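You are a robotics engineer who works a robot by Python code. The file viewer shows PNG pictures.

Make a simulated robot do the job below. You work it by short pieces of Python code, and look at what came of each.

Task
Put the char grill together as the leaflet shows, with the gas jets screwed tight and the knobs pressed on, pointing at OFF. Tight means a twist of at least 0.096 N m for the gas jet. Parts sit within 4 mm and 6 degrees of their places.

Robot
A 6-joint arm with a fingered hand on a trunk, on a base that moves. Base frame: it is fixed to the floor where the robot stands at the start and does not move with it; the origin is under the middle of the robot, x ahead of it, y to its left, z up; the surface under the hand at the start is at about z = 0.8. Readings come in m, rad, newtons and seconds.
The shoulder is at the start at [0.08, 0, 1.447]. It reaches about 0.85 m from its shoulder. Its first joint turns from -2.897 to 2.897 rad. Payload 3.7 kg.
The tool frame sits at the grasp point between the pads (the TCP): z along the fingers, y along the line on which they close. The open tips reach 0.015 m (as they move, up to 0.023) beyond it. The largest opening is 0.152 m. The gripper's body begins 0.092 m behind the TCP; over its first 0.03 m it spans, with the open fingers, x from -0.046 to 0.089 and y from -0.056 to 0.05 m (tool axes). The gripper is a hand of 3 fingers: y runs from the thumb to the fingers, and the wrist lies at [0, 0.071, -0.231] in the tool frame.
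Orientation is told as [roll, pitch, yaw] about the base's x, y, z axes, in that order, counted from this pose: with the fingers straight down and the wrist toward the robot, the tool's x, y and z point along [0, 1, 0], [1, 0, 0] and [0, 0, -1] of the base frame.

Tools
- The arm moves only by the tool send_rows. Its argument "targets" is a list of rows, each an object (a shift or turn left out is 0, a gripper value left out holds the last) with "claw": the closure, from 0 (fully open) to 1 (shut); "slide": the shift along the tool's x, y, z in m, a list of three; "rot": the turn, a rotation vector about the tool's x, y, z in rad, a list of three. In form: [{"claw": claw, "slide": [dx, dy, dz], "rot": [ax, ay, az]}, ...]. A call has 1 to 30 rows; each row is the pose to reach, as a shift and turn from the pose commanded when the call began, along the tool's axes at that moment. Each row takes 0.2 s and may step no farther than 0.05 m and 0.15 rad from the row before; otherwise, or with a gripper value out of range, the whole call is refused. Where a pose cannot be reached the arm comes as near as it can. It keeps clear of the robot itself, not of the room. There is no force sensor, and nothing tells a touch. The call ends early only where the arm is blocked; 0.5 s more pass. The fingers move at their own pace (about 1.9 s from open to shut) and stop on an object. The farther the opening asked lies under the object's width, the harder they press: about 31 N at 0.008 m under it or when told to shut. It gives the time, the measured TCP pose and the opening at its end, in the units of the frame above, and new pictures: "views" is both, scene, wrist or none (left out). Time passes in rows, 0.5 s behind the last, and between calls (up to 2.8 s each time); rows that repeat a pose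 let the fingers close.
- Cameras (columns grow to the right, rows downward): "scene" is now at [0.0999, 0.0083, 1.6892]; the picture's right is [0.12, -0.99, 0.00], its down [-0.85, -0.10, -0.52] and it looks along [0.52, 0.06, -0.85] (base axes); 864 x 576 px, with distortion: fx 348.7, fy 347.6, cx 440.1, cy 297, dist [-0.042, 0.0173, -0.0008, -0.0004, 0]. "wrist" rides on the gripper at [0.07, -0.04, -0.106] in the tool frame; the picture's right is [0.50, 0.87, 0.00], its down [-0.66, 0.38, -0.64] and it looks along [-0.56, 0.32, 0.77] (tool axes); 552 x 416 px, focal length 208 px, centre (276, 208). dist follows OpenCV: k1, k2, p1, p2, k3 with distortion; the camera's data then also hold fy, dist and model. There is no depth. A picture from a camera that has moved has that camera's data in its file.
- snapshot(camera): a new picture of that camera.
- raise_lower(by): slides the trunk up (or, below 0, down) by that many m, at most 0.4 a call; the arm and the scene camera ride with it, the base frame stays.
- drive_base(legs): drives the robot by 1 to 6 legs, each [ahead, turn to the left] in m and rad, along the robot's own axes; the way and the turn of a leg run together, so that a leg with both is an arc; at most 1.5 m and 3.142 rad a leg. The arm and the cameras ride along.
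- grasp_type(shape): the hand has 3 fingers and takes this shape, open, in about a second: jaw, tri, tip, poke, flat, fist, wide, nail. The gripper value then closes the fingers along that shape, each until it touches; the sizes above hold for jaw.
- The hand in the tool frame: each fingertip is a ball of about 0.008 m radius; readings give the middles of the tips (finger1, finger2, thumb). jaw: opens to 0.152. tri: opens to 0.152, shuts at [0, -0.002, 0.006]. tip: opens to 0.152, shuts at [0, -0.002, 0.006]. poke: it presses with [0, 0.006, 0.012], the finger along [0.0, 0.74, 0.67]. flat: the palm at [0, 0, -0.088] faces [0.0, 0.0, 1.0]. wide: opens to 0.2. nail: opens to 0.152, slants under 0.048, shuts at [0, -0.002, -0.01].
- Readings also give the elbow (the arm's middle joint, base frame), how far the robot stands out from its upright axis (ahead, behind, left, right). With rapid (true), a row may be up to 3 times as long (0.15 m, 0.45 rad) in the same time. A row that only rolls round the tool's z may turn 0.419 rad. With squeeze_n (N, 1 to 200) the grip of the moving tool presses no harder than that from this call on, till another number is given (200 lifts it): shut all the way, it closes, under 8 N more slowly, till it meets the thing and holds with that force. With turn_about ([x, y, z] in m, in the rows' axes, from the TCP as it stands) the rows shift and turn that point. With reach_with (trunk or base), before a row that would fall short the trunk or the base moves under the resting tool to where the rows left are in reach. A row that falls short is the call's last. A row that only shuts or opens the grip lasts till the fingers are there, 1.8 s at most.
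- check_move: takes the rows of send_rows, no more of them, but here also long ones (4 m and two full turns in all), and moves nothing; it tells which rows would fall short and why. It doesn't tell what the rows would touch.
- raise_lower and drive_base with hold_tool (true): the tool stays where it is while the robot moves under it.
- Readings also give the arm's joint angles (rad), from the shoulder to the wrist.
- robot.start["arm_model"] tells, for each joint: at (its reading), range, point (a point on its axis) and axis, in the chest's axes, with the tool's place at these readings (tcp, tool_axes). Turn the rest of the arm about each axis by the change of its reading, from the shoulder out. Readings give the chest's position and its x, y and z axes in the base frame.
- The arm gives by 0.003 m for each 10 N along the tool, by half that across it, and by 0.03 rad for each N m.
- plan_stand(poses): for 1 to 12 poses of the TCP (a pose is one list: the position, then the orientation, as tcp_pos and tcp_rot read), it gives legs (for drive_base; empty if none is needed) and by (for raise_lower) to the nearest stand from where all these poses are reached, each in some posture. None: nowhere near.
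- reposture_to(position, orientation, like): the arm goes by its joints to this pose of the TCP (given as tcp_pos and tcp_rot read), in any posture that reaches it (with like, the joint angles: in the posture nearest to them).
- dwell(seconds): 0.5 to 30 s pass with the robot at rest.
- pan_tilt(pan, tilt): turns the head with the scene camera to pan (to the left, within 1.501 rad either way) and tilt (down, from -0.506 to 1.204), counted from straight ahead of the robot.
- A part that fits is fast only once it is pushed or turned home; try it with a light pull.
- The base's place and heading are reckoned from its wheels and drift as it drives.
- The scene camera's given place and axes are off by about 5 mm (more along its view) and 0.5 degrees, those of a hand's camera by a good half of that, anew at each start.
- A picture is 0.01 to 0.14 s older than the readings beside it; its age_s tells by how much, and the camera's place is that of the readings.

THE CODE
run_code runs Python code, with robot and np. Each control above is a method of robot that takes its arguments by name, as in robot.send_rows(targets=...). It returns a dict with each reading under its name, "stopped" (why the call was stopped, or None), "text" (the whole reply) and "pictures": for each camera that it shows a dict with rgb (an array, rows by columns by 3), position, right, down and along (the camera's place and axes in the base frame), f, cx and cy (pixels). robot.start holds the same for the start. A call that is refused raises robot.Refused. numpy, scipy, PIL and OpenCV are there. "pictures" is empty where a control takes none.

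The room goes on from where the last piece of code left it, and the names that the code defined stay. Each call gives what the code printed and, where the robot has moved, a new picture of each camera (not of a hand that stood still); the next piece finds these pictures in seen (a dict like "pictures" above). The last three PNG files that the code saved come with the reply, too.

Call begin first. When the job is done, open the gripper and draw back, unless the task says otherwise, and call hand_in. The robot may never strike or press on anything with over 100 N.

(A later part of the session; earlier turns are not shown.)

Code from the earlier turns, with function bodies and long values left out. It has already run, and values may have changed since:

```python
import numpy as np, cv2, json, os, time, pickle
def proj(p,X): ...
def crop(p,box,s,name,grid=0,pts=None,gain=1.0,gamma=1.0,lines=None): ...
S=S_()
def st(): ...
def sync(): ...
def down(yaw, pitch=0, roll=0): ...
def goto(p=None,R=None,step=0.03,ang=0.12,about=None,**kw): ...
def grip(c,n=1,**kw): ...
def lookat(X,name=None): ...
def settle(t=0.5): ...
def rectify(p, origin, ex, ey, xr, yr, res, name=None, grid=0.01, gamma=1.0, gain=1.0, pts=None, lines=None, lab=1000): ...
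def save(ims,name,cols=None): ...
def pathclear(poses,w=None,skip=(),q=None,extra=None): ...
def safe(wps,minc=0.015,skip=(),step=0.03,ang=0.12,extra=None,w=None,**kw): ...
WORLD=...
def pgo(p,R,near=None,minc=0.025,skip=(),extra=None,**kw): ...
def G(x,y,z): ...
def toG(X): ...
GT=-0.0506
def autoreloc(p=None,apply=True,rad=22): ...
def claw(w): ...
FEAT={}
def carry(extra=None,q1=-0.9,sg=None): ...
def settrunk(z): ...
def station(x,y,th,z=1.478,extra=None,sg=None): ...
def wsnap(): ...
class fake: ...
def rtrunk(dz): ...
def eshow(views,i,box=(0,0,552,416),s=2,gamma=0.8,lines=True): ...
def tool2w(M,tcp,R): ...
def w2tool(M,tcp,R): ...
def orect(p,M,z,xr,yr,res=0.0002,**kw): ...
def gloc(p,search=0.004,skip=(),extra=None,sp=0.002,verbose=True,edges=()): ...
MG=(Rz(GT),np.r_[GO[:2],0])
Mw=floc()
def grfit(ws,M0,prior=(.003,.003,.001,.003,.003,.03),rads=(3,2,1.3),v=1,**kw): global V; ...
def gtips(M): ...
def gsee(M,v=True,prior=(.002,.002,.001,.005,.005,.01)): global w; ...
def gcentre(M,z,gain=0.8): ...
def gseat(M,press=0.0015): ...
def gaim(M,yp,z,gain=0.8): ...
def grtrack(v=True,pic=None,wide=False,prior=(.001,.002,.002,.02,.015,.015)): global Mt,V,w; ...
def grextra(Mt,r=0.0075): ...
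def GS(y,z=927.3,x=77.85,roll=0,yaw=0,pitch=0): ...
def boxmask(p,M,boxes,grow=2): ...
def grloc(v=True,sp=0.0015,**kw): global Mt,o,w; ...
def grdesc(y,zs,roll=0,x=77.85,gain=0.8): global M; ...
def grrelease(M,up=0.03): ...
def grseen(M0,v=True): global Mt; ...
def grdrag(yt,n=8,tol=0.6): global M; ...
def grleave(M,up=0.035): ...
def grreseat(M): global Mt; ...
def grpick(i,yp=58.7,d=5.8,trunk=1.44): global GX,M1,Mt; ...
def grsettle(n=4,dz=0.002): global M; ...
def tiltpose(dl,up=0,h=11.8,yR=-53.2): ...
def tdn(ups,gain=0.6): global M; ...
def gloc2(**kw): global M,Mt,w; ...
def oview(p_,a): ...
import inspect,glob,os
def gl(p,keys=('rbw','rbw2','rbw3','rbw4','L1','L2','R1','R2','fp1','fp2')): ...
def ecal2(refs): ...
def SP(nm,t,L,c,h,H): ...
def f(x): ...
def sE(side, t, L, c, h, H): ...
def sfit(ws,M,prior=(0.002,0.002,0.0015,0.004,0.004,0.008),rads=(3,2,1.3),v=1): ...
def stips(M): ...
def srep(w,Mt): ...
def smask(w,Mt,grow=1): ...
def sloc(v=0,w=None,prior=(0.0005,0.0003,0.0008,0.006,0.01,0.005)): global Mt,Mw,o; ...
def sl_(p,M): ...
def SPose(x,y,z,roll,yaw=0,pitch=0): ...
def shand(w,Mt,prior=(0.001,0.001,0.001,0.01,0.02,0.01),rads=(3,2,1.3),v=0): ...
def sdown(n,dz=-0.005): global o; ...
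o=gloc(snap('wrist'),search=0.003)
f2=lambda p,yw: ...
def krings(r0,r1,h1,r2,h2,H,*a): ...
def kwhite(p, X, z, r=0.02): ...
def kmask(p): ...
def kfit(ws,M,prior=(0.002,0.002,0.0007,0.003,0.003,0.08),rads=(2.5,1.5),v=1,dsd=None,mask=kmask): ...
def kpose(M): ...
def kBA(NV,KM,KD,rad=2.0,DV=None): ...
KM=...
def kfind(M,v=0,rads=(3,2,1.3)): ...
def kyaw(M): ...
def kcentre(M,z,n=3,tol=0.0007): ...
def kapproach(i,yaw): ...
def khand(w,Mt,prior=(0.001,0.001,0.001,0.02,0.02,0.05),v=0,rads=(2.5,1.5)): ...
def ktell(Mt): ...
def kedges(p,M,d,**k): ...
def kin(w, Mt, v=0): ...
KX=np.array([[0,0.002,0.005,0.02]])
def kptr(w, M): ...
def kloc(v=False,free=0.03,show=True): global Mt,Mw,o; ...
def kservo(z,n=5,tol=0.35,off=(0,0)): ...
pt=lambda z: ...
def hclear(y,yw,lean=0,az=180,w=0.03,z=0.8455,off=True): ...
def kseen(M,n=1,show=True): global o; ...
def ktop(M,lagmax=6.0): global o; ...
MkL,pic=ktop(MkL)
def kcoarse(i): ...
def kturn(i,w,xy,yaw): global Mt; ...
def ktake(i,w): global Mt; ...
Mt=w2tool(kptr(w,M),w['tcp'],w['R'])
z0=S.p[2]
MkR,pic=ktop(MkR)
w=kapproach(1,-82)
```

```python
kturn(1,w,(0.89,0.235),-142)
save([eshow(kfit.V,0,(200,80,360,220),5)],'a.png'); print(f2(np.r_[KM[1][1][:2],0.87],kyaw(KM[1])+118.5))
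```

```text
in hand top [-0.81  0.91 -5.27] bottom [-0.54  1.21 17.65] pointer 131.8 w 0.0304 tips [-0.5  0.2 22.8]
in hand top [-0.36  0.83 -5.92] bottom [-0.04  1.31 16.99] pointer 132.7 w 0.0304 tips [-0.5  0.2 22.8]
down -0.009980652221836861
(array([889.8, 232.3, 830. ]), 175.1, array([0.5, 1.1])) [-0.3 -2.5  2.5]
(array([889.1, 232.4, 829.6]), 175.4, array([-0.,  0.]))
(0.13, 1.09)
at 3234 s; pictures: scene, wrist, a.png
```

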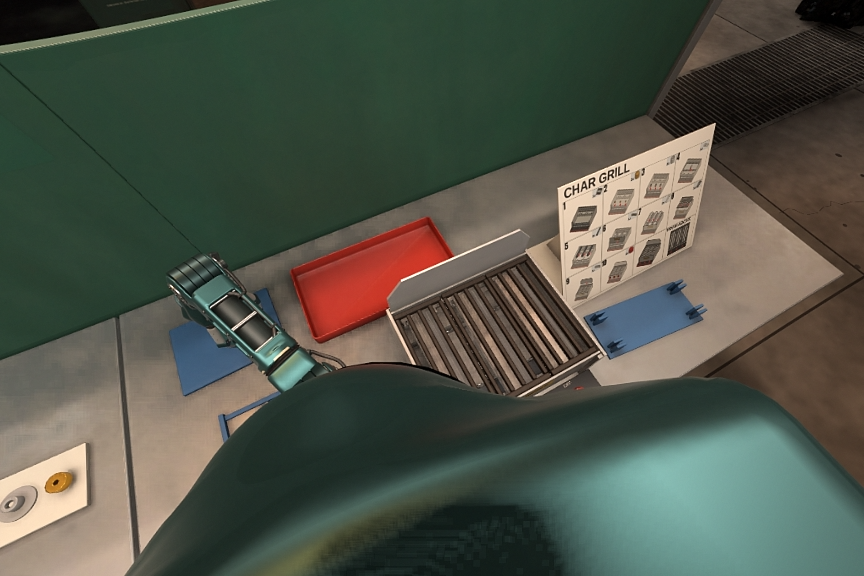

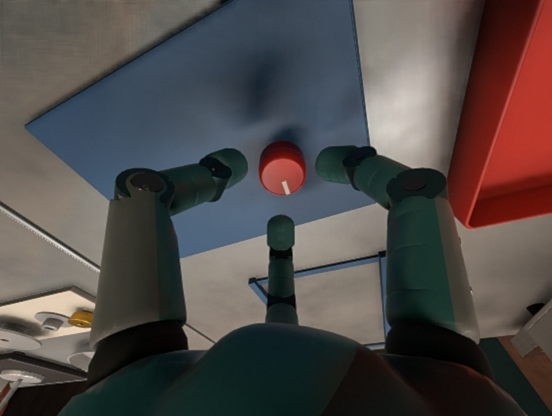

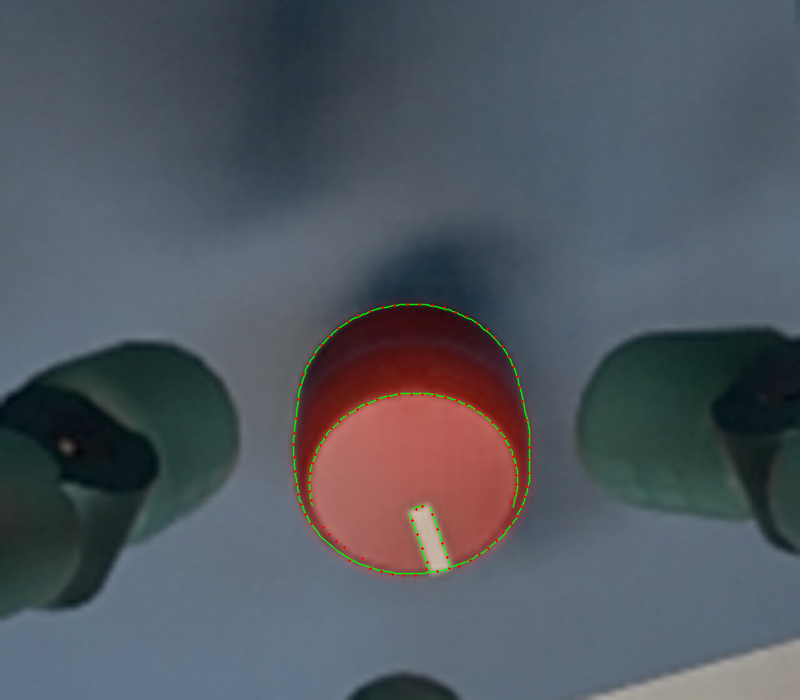

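```python
w=kapproach(1,kyaw(KM[1])+119); KM[1]=kptr(w,KM[1]); print(kpose(KM[1]))
ktake(1,w)
```

```text
centre err [ 1.9  0.5 -0.1] (array([888.9, 231.1, 829.2]), 176.1, array([0.1, 0. ]))
  centre err [-1.2  0.3 -0.7] (array([888.9, 230.2, 829.8]), 175.5, array([0., 0.]))
  centre err [-0.3 -0.2  0.9] (array([889.8, 230.4, 829.5]), 175.9, array([0., 0.]))
  centre err [-0.1  0.4  0.3] (array([888.8, 230.7, 829.1]), 176.2, array([0.1, 0.1]))
(array([888.8, 230.7, 829.1]), 175.5, array([0.1, 0.1]))
in hand top [ 0.32 -2.24 -7.43] bottom [-0.41 -2.19 15.48] pointer -148.5 w 0.0326 tips [ 1.2 -2.5 22. ]
in hand top [ 0.49 -2.2  -8.05] bottom [-0.03 -2.2  14.87] pointer -152.2 w 0.0326 tips [ 1.2 -2.5 22. ]
at 3248 s; pictures: scene, wrist, a.png
```

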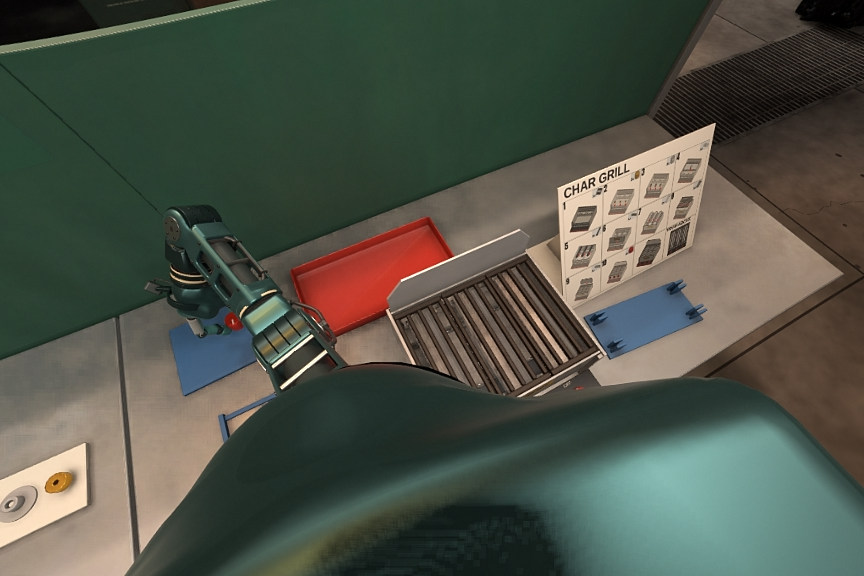

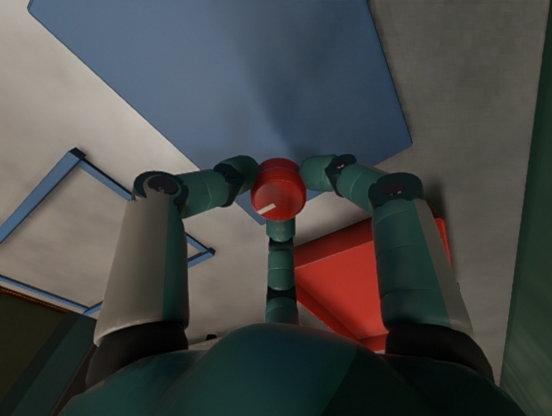

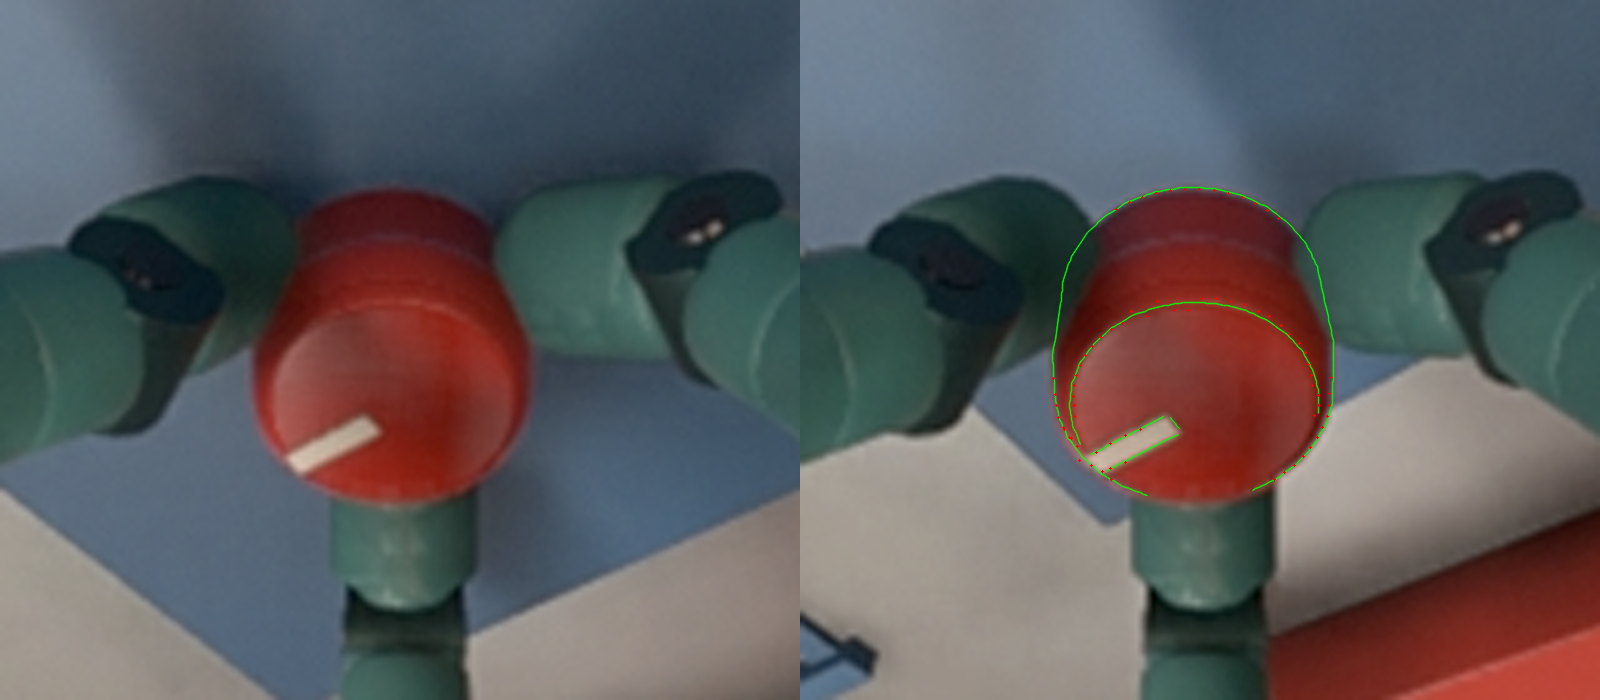

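```python
rtrunk(0.06)
safe([([0.86,0.22,0.97],down(-100))],extra=KX)
station(-0.02,-0.16,-0.05,extra=KX,sg=-1)
pgo(G(-0.11,0,0.985),down(116),minc=0.02,extra=KX); settrunk(1.455)
w=wsnap(); M=tool2w(kin(w,Mt),w['tcp'],w['R']); M=kfit([w],M,prior=(0.0005,0.0005,0.002,0.05,0.05,0.05),v=0); Mt=w2tool(kptr(w,M),w['tcp'],w['R']); ktell(Mt); print(np.degrees(Mt[0][:2,2])); st()
KY=0.
for yw in (113,115,117,119):
    Rk=down(yw); print(yw,pathclear([(pt(0.8465),Rk)],skip=('gstem','gpanel')),pathclear([(pt(0.8465),Rk)],skip=('gstem','gpanel'),w=0.04))
save([eshow(kfit.V,0,(200,120,360,260),5)],'a.png')
```

```text
[[-0.08, 0.0], [0.0, 0.709], [-0.344, 0.0], [0.0, -0.695]] (np.float64(0.0775028121564348), 'table')
reloc: 1103 of 1255, median 0.29 px, base shift [ 2.  -1.3] turn -0.0024
t 3272.1 p [0.3005 0.2281 1.2693] rpy [-0.91    0.223  -2.9677] w 0.0331 q [-0.897  0.305  0.     2.449  0.002 -1.506 -2.196] chest [-0.0203 -0.1687  1.4779] base [-0.0203 -0.1687 -0.0349]
in hand top [ 0.31 -2.34 -8.21] bottom [-0.4  -2.84 14.7 ] pointer -152.5 w 0.0331 tips [ 1.1 -2.4 22. ]
[1.7731 1.2469]
t 3277.7 p [ 0.3924 -0.1924  0.9628] rpy [-0.002  -0.002   2.0253] w 0.0331 q [-0.171  0.052  0.     1.943 -0.661 -1.703 -2.079] chest [-0.0202 -0.1676  1.4575] base [-0.0202 -0.1676 -0.0349]
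113 (0.0046, 'gfront', 0.45) (0.0034, 'gfront', 0.45)
115 (0.0063, 'gfront', 0.44) (0.0051, 'gfront', 0.44)
117 (0.008, 'gfront', 0.43) (0.0069, 'gfront', 0.43)
119 (0.0066, 'gfront', 0.42) (0.0055, 'gfront', 0.42)
at 3278 s; pictures: scene, wrist, a.png
```

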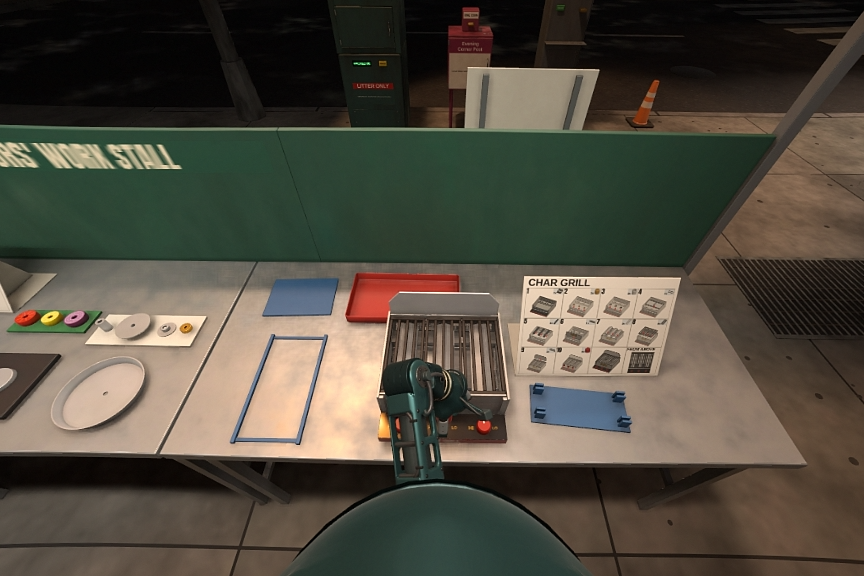

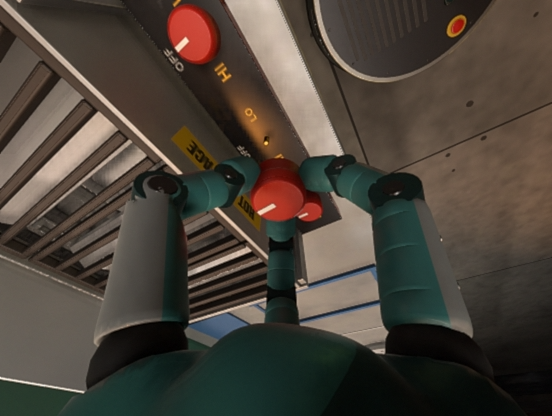

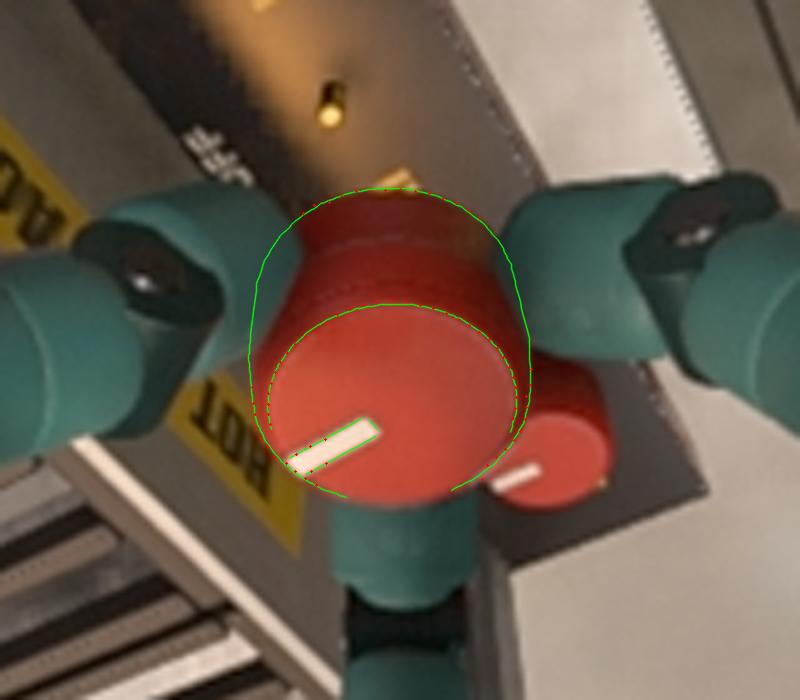

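```python
Rk=down(114.6); KSKIP=('kL','HIL','kR','LOR','OFFR')
KX2=np.array([[0,-0.002,-0.002,0.018],[0,-0.002,0.008,0.0195]])
safe([(pt(0.92)-MG[0]@[0.006,0,0],Rk),(pt(0.90)-MG[0]@[0.002,0,0],Rk),(pt(0.870)-MG[0]@[0.001,0,0],Rk)],minc=0.002,step=0.015); settle(); b=kloc(v=True)
save([crop(o,(120,0,400,300),3,None,gamma=0.8,pts=proj(o,[FEAT[k] for k in FEAT])),eshow(kfit.V,0,(230,140,340,250),7)],'a.png')
```

```text
gloc ['OFFL', 'LOL', 'LOM', 'HIR'] med 0.10 shift [-0.1  0.2  0.4  0.5 -0.1 -1.8] sd [0.16 0.14 0.3 ]
bottom [  0.7   -0.16 870.73] lean [-1.  -0.3] ptr 1.1 | hand [ 0.6 -2.2 -8.7] tcp z 885.0 lag [ 2.2 -1.3 -0.3] w 0.0327 4 sd [0.16 0.14]
at 3280 s; pictures: scene, wrist, a.png
```

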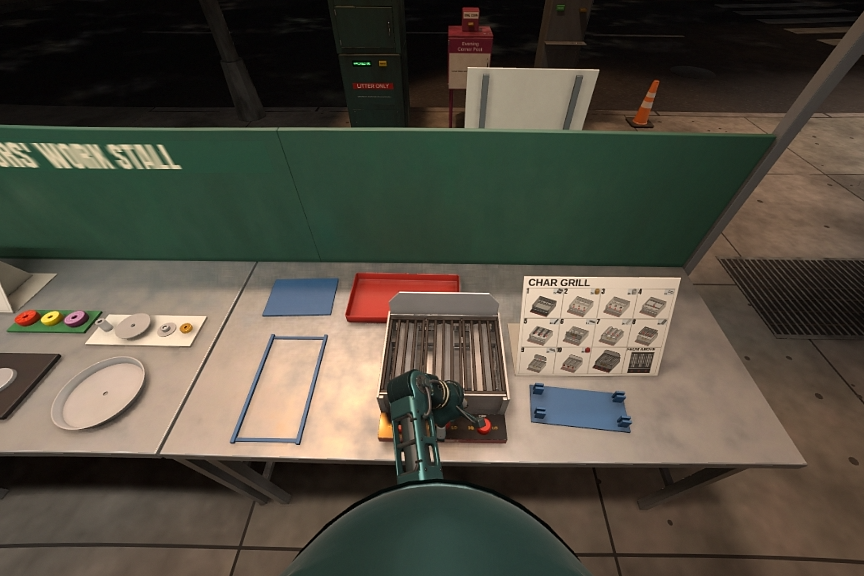

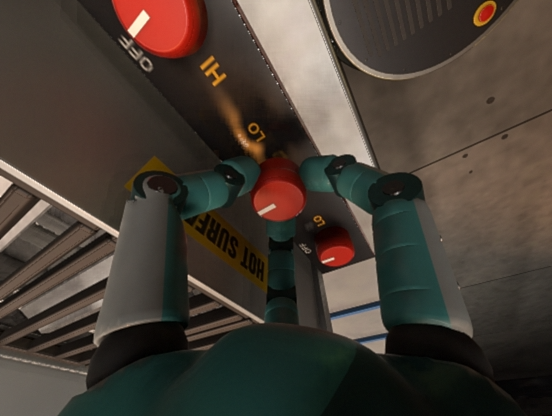

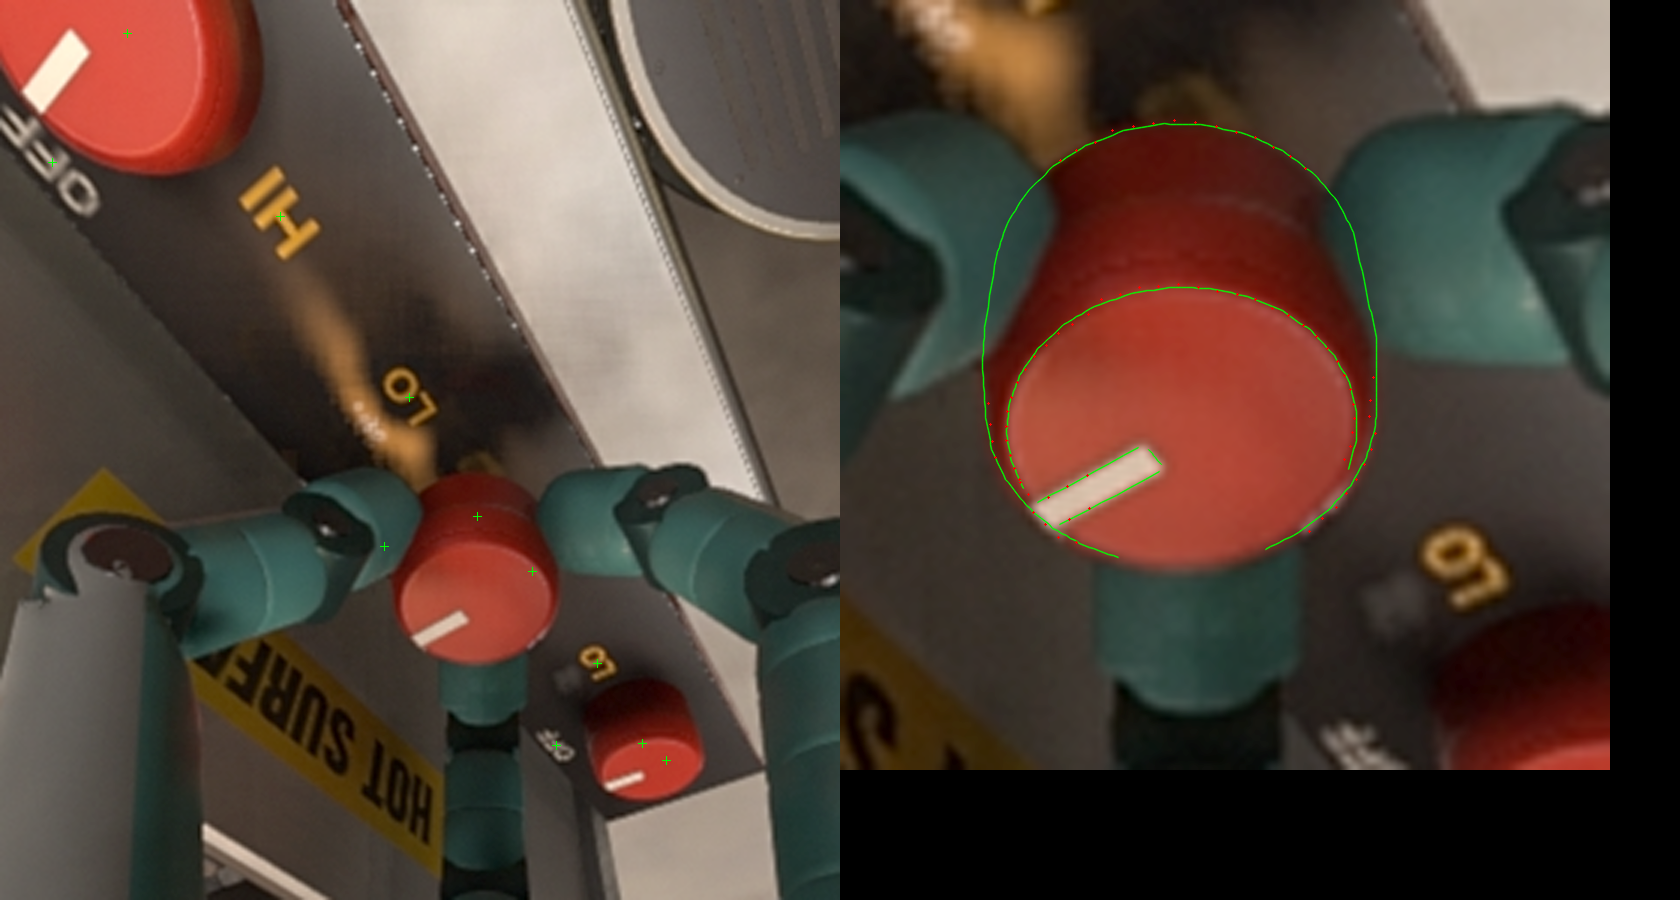

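```python
goto(S.pc+MG[0]@[-0.0007,0,-0.007],down(114.0),step=0.005); settle()
b=kservo(859.9,n=10,tol=0.5)
if np.hypot(b[0]+90.6,b[1]-KY)<0.6:
    t0=o['tcp'][2]; cmd=0
    for i in range(3):
        rtrunk(-0.0025); cmd+=2.5; b=kloc(); lag=cmd-(t0-o['tcp'][2])*1000; print('   lag %.1f'%lag)
        if lag>1.5: break
save([crop(o,(200,100,360,260),5,None,gamma=0.8)],'a.png')
```

```text
bottom [ -0.6   -0.41 863.75] lean [-1.  -0.3] ptr 0.7 | hand [ 0.7 -2.4 -8.9] tcp z 877.8 lag [ 1.4 -0.6 -0.4] w 0.0328 4 sd [0.15 0.13]
bottom [  0.17   0.62 860.69] lean [-0.8 -0.6] ptr 0.8 | hand [ 0.9 -2.5 -9.1] tcp z 874.5 lag [ 1.9 -0.6  0.8] w 0.0328 4 sd [0.15 0.13]
bottom [  0.48   0.79 859.14] lean [-0.8 -0.5] ptr 0.7 | hand [ 0.6 -2.5 -8.9] tcp z 873.2 lag [ 1.1  1.1 -0.1] w 0.0336 4 sd [0.15 0.12]
bottom [ -0.66  -0.42 860.12] lean [-0.9 -0.3] ptr 0.6 | hand [ 0.7 -2.5 -8.9] tcp z 874.1 lag [ 0.5  0.3 -0.2] w 0.0336 4 sd [0.15 0.13]
bottom [ -0.58  -0.43 860.14] lean [-0.8 -0.3] ptr 0.6 | hand [ 0.6 -2.5 -8.9] tcp z 874.1 lag [ 0.   0.  -0.1] w 0.0336 4 sd [0.15 0.13]
bottom [  0.91  -0.28 858.43] lean [-0.4 -0.4] ptr 0.9 | hand [ 0.6 -2.5 -8.9] tcp z 872.5 lag [ 1.8 -0.5 -3.1] w 0.0336 4 sd [0.15 0.13]
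bottom [ -0.24  -0.42 860.75] lean [-0.7 -0.3] ptr 0.7 | hand [ 0.7 -2.5 -9. ] tcp z 874.7 lag [ 1.8 -0.2 -0.4] w 0.0336 4 sd [0.15 0.13]
bottom [ -0.06   0.17 858.05] lean [-0.6 -0.3] ptr 0.8 | hand [ 0.7 -2.6 -9.1] tcp z 871.9 lag [ 2.3  0.  -1.1] w 0.0336 4 sd [0.15 0.12]
   lag -0.4
bottom [ -0.45  -0.24 856.51] lean [-0.9  0. ] ptr 0.8 | hand [ 1.  -2.5 -9.4] tcp z 870.0 lag [ 2.2 -1.9  0.9] w 0.0336 4 sd [0.14 0.12]
   lag 0.3
bottom [ -0.48  -0.27 854.04] lean [-1.2 -0.2] ptr 0.5 | hand [ 1.2 -2.6 -9.8] tcp z 867.2 lag [ 1.6 -0.1  0.1] w 0.0336 4 sd [0.14 0.12]
   lag -0.0
at 3293 s; pictures: scene, wrist, a.png
```

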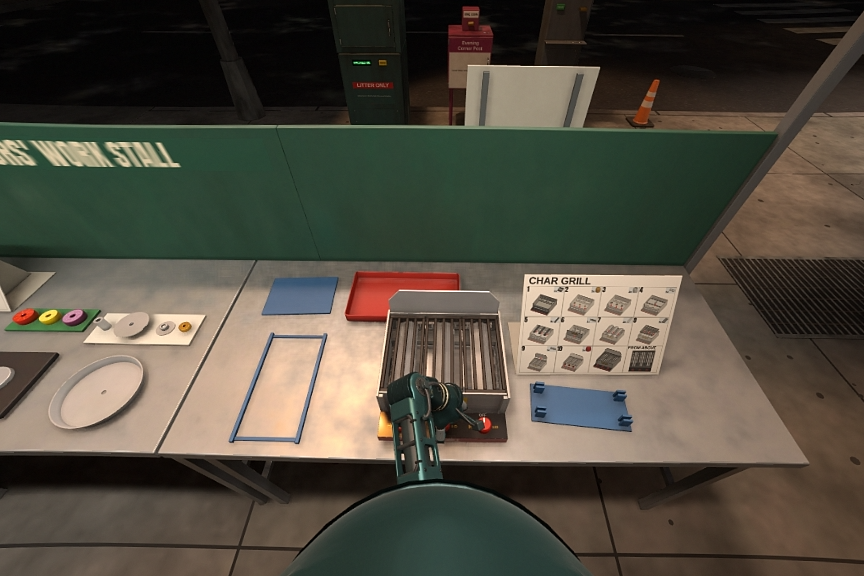

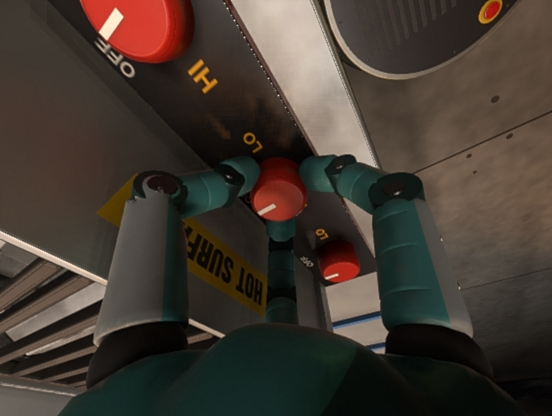

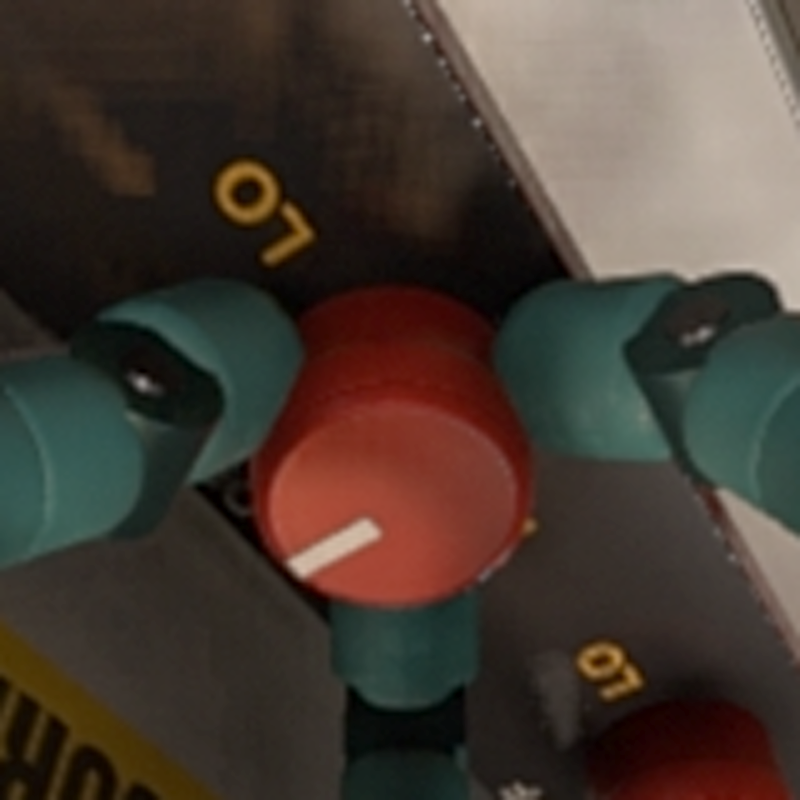

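```python
for i in range(8):
    rtrunk(-0.002); cmd+=2; b=kloc(); lag=cmd-(t0-o['tcp'][2])*1000; print('   lag %.1f top %.1f'%(lag,Mw[1][2]*1000))
    if lag>3.0 or Mt[1][2]<-0.0125: break
save([eshow(kfit.V,0,(200,100,360,260),5)],'a.png')
```

```text
bottom [ -0.4   -0.36 852.18] lean [-1.2 -0.1] ptr 0.7 | hand [ 1.2 -2.6 -9.7] tcp z 865.4 lag [ 1.4 -0.   0.6] w 0.0336 4 sd [0.14 0.11]
   lag 0.2 top 875.1
bottom [ -0.24  -0.35 849.86] lean [-1.4  0.3] ptr 0.5 | hand [ 1.  -2.5 -9.6] tcp z 863.2 lag [ 0.2 -1.   0.6] w 0.0336 4 sd [0.14 0.11]
   lag -0.0 top 872.8
bottom [ -0.22  -0.48 846.68] lean [-0.8 -0.5] ptr 0.2 | hand [ 0.8 -2.8 -9.3] tcp z 860.4 lag [ 0.9 -0.2 -1. ] w 0.0337 4 sd [0.14 0.11]
   lag -0.9 top 869.6
bottom [ -0.1   -0.44 846.47] lean [-0.9 -0.6] ptr -0.2 | hand [ 0.6 -2.8 -9.4] tcp z 860.0 lag [ 0.8 -0.3  0.6] w 0.0339 4 sd [0.14 0.11]
   lag 0.8 top 869.4
bottom [ -0.15  -0.58 846.77] lean [-0.8 -0.6] ptr -0.2 | hand [ 0.7 -2.9 -9.9] tcp z 859.8 lag [ 0.7 -1.3  2.4] w 0.034 4 sd [0.14 0.11]
   lag 2.6 top 869.7
bottom [ -0.38  -0.61 846.99] lean [-0.9 -0.5] ptr -0.2 | hand [  0.9  -2.8 -10.4] tcp z 859.5 lag [ 0.8 -1.3  4.2] w 0.034 4 sd [0.14 0.11]
   lag 4.3 top 869.9
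at 3301 s; pictures: scene, wrist, a.png
```

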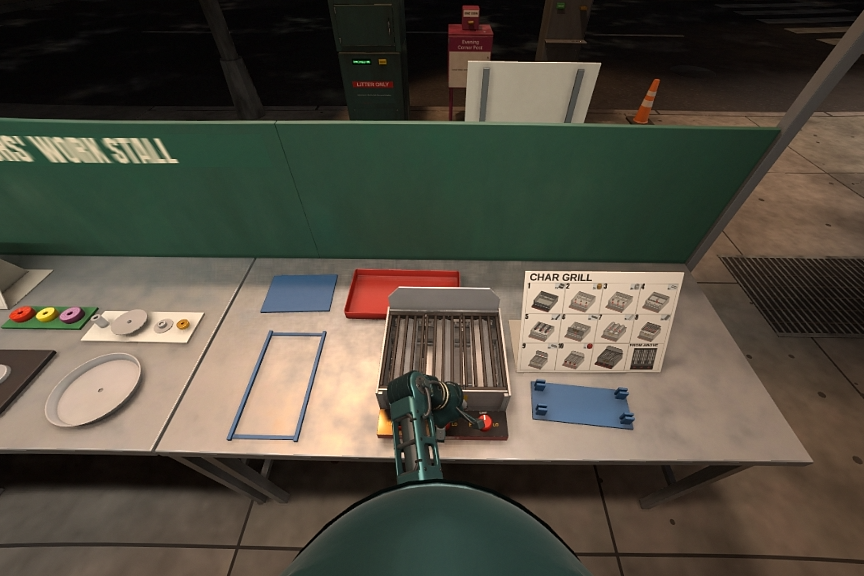

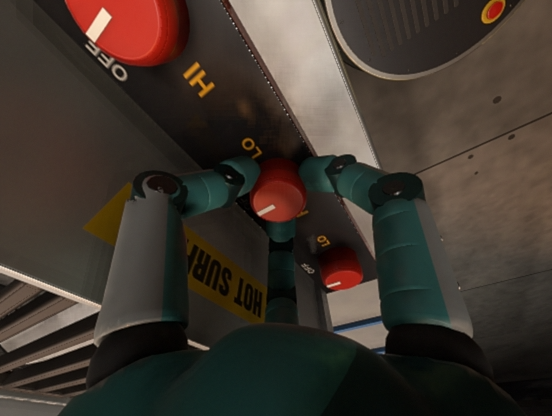

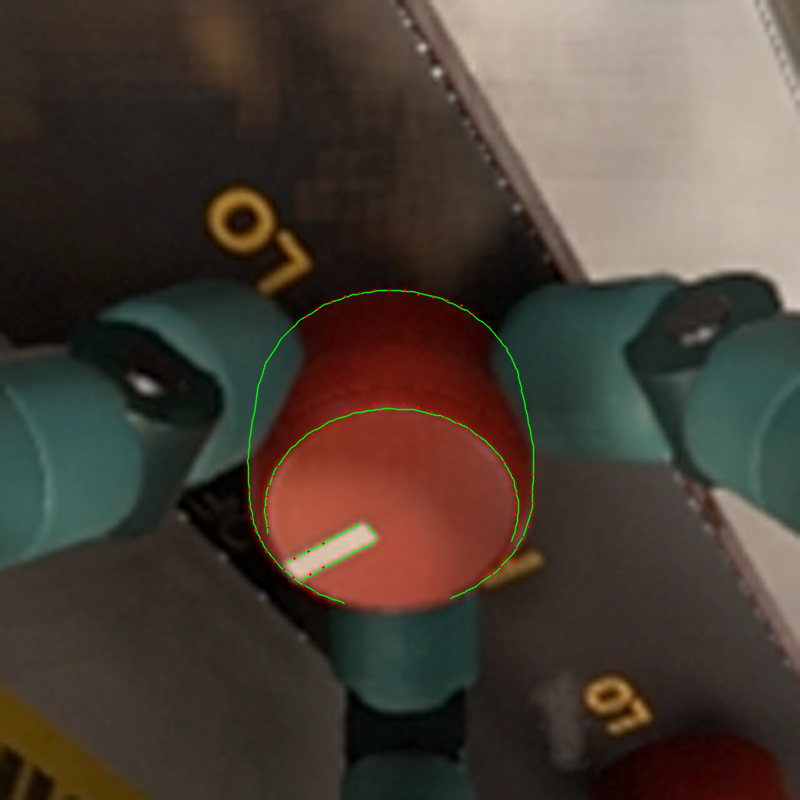

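```python
for dz in (0.002,0.002,0.0012,0.001):
    rtrunk(dz); cmd-=dz*1000; b=kloc(); lag=cmd-(t0-o['tcp'][2])*1000; print('   lag %.1f top %.1f'%(lag,Mw[1][2]*1000))
z0=o['tcp'][2]
grip(1.0,2,squeeze_n=2); grip(claw(0.040),4); grip(claw(0.040),1,squeeze_n=200); settle(); sync()
KSKIP=('kL','HIL','kR','LOR','OFFR','kM')
MkM=kseen(Mw); print('sprang',np.round((o['tcp'][2]-z0)*1000,1))
```

```text
bottom [ -0.27  -0.59 846.9 ] lean [-0.8 -0.7] ptr -0.3 | hand [  0.8  -2.9 -10.1] tcp z 859.7 lag [ 0.8 -1.4  2.4] w 0.0342 3 sd [0.15 0.13]
   lag 2.5 top 869.8
bottom [ -0.11  -0.41 846.6 ] lean [-0.9 -0.6] ptr -0.1 | hand [ 0.8 -2.8 -9.6] tcp z 860.0 lag [ 0.8 -1.3  0.6] w 0.0342 4 sd [0.14 0.11]
   lag 0.7 top 869.5
bottom [ -0.07  -0.42 846.46] lean [-1.  -0.8] ptr -0.3 | hand [ 0.6 -2.8 -9.4] tcp z 860.0 lag [ 0.7 -1.3 -0.5] w 0.0342 4 sd [0.14 0.11]
   lag -0.4 top 869.4
bottom [ -0.13  -0.48 846.42] lean [-0.9 -0.5] ptr -0.1 | hand [ 0.7 -2.8 -9.2] tcp z 860.1 lag [ 0.8 -1.2 -1.4] w 0.0344 4 sd [0.14 0.11]
   lag -1.3 top 869.3
top [-91.   -0.6 869.6] lean [-0.6 -0.4] ptr -0.0 ['OFFL', 'LOL', 'LOM', 'HIR']
sprang 0.9
at 3310 s; pictures: scene, wrist
```

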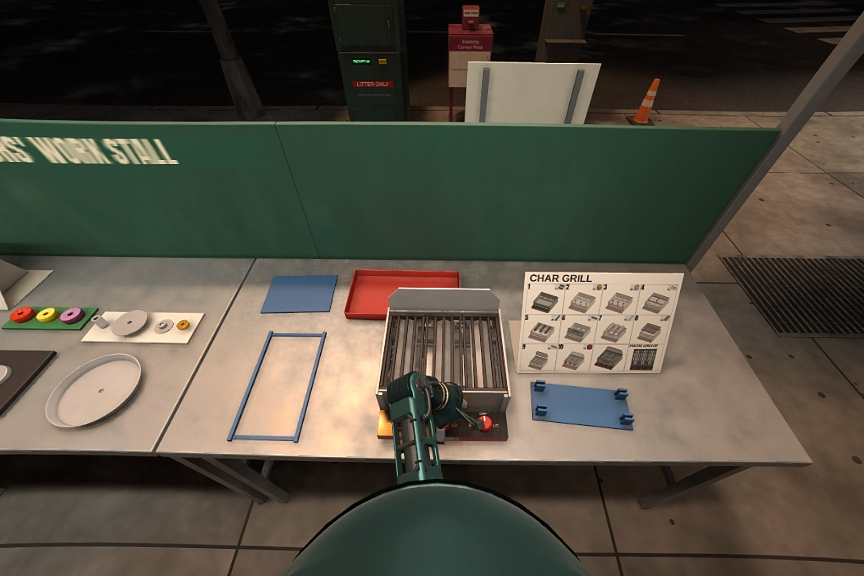

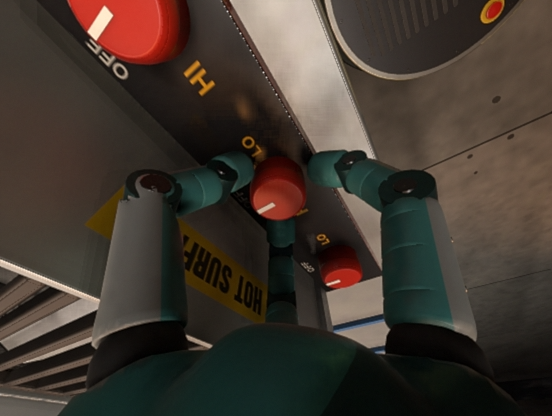

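```python
z0=o['tcp'][2]; grip(claw(0.046),3); settle(); MkM=kseen(MkM); print('rose',np.round((o['tcp'][2]-z0)*1000,1),S.w); sync()
rtrunk(0.018); MkM=kseen(MkM)
MkM,pic=ktop(MkM)
WORLD['gkM']=(G(-0.0906,0,0.857),np.array([0.018,0.018,0.0125]),MG[0])
save([crop(pic,(200,80,360,240),5,None,gamma=0.8),eshow(kfit.V,0,(200,80,360,240),5)],'a.png')
```

```text
top [-91.   -0.6 869.5] lean [-0.7 -0.9] ptr -0.3 ['OFFL', 'LOL', 'HIR']
rose 0.0 0.0469
top [-90.8  -0.2 869. ] lean [-0.2 -0.3] ptr 0.1 ['OFFL', 'LOL', 'LOM', 'HIR']
tips [[5.7, 2.9, 5.3], [-5.1, 2.8, 6.2], [-0.4, -5.8, 6.2]] err [ 0.6 -2.7 -1.9]
  tcp [-91.3   0.  885.1] lag 1.3 tips z [5.3 6.2 6.2] w 0.0
  tcp [-91.3  -0.  885. ] lag 3.2 tips z [5.3 6.2 6.2] w 0.0
  tcp [-91.3   0.  885.1] lag 5.3 tips z [5.3 6.2 6.2] w 0.0
  tcp [-91.2   0.  884.9] lag 7.2 tips z [5.3 6.2 6.2] w 0.0
trunk short 0.0050000000000001155
top [-90.8  -0.  868.6] lean [ 0.  -0.1] ptr 0.3 ['OFFL', 'LOL', 'LOM', 'HIR']
at 3325 s; pictures: scene, wrist, a.png
```

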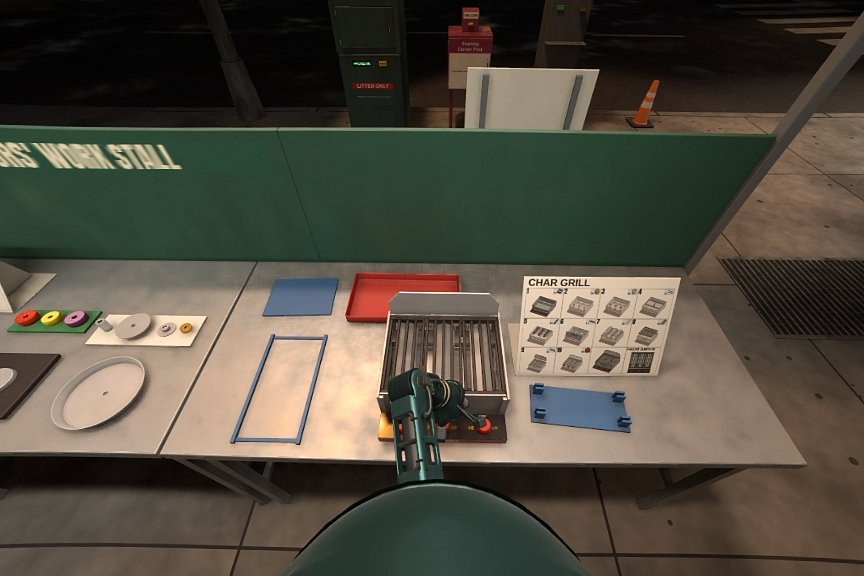

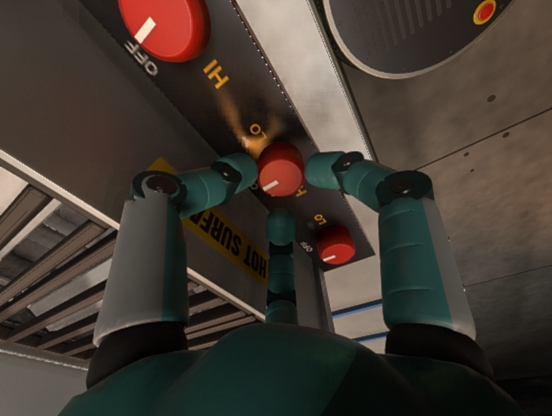

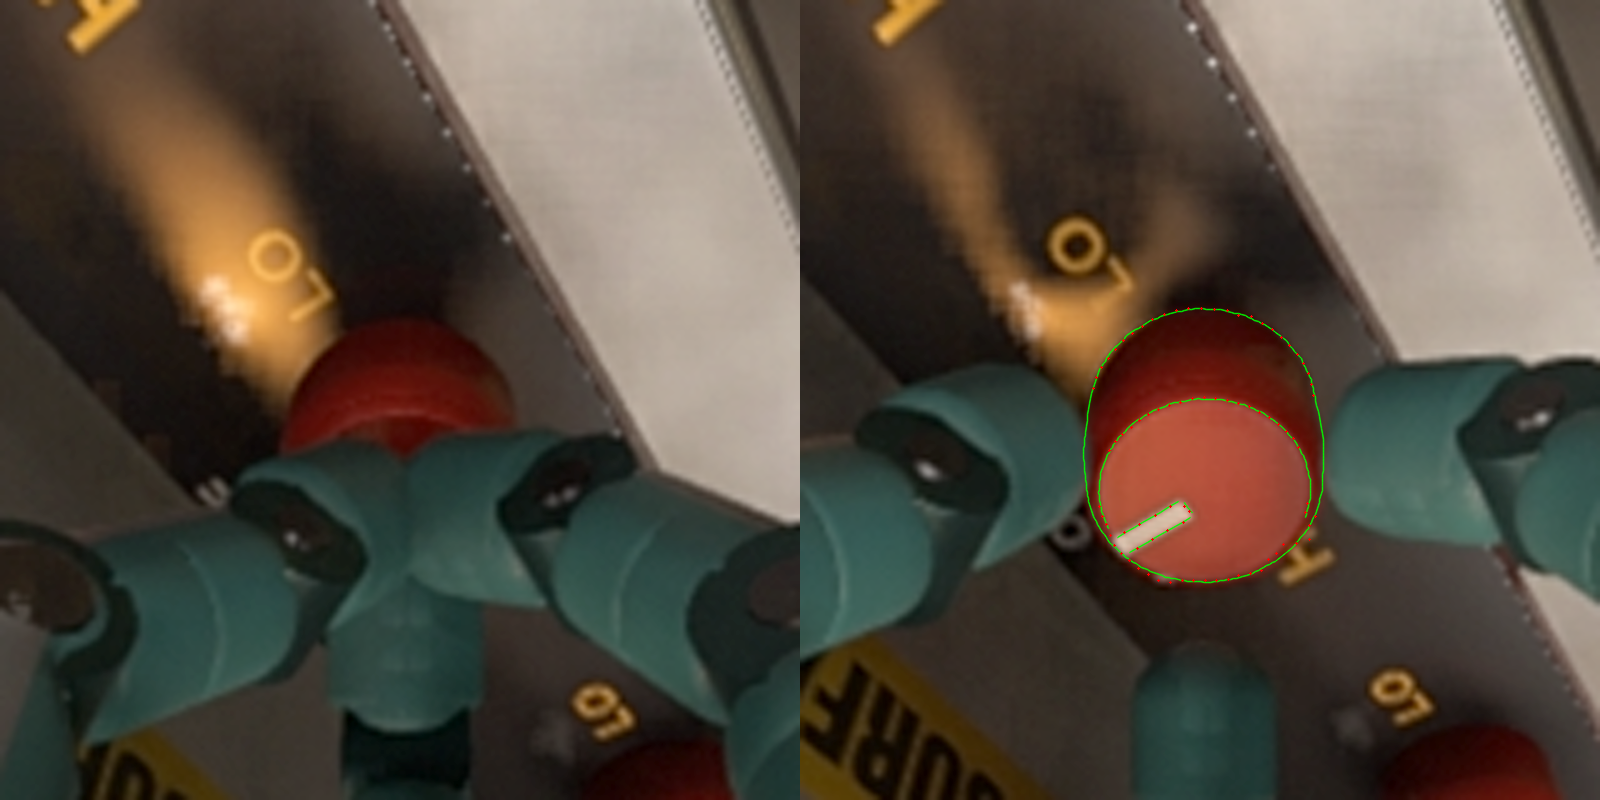

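```python
safe([(S.pc+MG[0]@[-0.004,0,0.03],None),(G(-0.125,0,0.96),None)],minc=0.002,step=0.015)
grip(claw(0.09),3,squeeze_n=200); settrunk(1.478)
FV=[]
for p,yw in ((G(-0.10,0.0,0.99),150),(G(0.05,-0.06,1.04),150),(G(0.10,0.05,1.075),120)):
    safe([(np.r_[S.pc[:2],max(S.pc[2],p[2])],None),(p,down(yw))],minc=0.015); settle(); FV.append(wsnap())
o=gloc(FV[0],search=0.003,skip=('kL','kM','kR'))
for nm,M in (('L',MkL),('M',MkM),('R',MkR)):
    try:
        M=kptr(o,kfit([o],M,prior=(0.0005,0.0005,0.001,0.02,0.02,0.05),v=0)); print(nm,np.round(toG(M[1])*1000,1),'ptr %.1f'%(kyaw(M)-np.degrees(GT)))
    except Exception as e: print(nm,'not seen',e)
save([w['rgb'] for w in FV]+[orect(o) if False else rectify(o,G(-0.088,0,0.869),-MG[0][:,1],MG[0][:,0],(-0.16,0.16),(-0.05,0.05),0.0006,grid=0)],'a.png',2)
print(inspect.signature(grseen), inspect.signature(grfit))
```

```text
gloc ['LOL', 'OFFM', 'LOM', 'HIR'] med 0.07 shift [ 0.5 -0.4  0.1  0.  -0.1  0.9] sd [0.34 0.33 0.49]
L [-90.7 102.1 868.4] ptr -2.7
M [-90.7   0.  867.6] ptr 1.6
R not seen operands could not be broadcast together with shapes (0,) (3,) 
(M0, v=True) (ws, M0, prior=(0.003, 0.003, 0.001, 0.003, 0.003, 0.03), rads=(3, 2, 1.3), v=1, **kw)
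at 3338 s; pictures: scene, wrist, a.png
```

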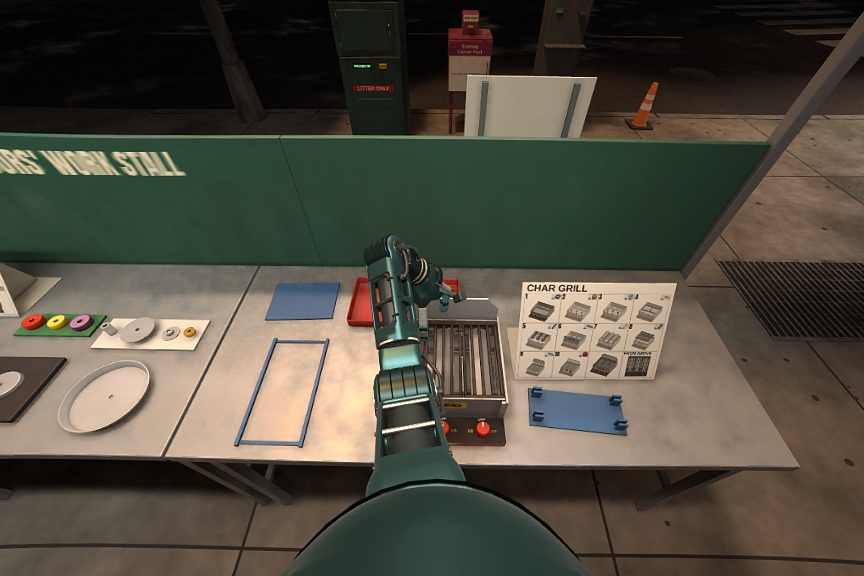

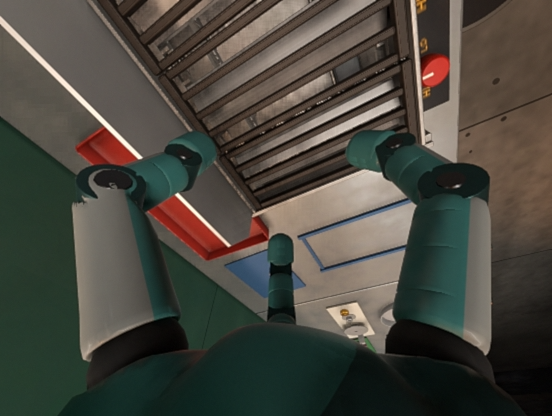

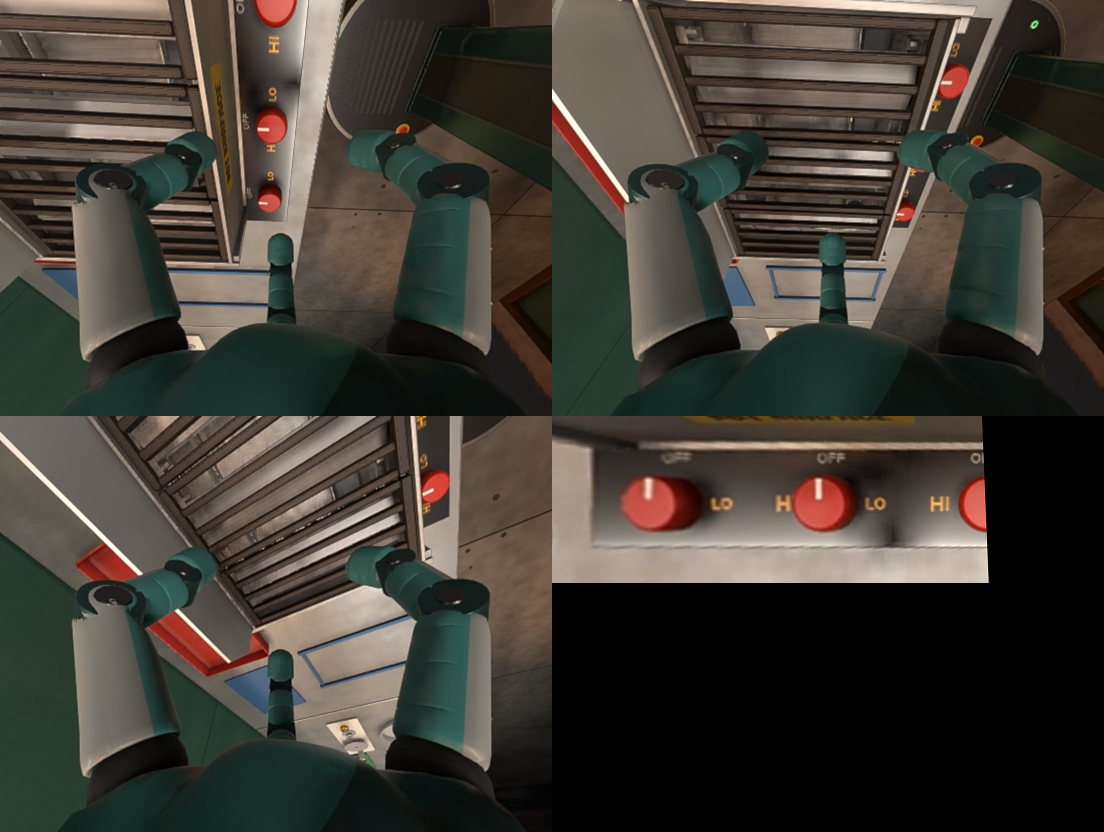

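```python
safe([(G(-0.05,0.08,1.10),down(130))],minc=0.02)
carry(sg=-1); grip(0.0,3)
sc=autoreloc(lookat(G(0.03,0,0.88)))
u,v=proj(sc,G(0.05,0,0.92))[0]
s0=robot.start['pictures']['scene']
save([crop(sc,(u-110,v-95,u+110,v+95),5,None)],'a.png')
save([s0['rgb'],sc['rgb']],'b.png',2)
st()
```

```text
reloc: 1033 of 1196, median 0.28 px, base shift [0.5 0.1] turn 0.0003
t 3345.2 p [0.2977 0.2292 1.2655] rpy [-0.9     0.232  -2.9624] w 0.1514 q [-0.909  0.29   0.     2.449 -0.01  -1.487 -2.204] chest [-0.0194 -0.1691  1.4783] base [-0.0194 -0.1691 -0.0346]
at 3345 s; pictures: scene, wrist, a.png, b.png
```

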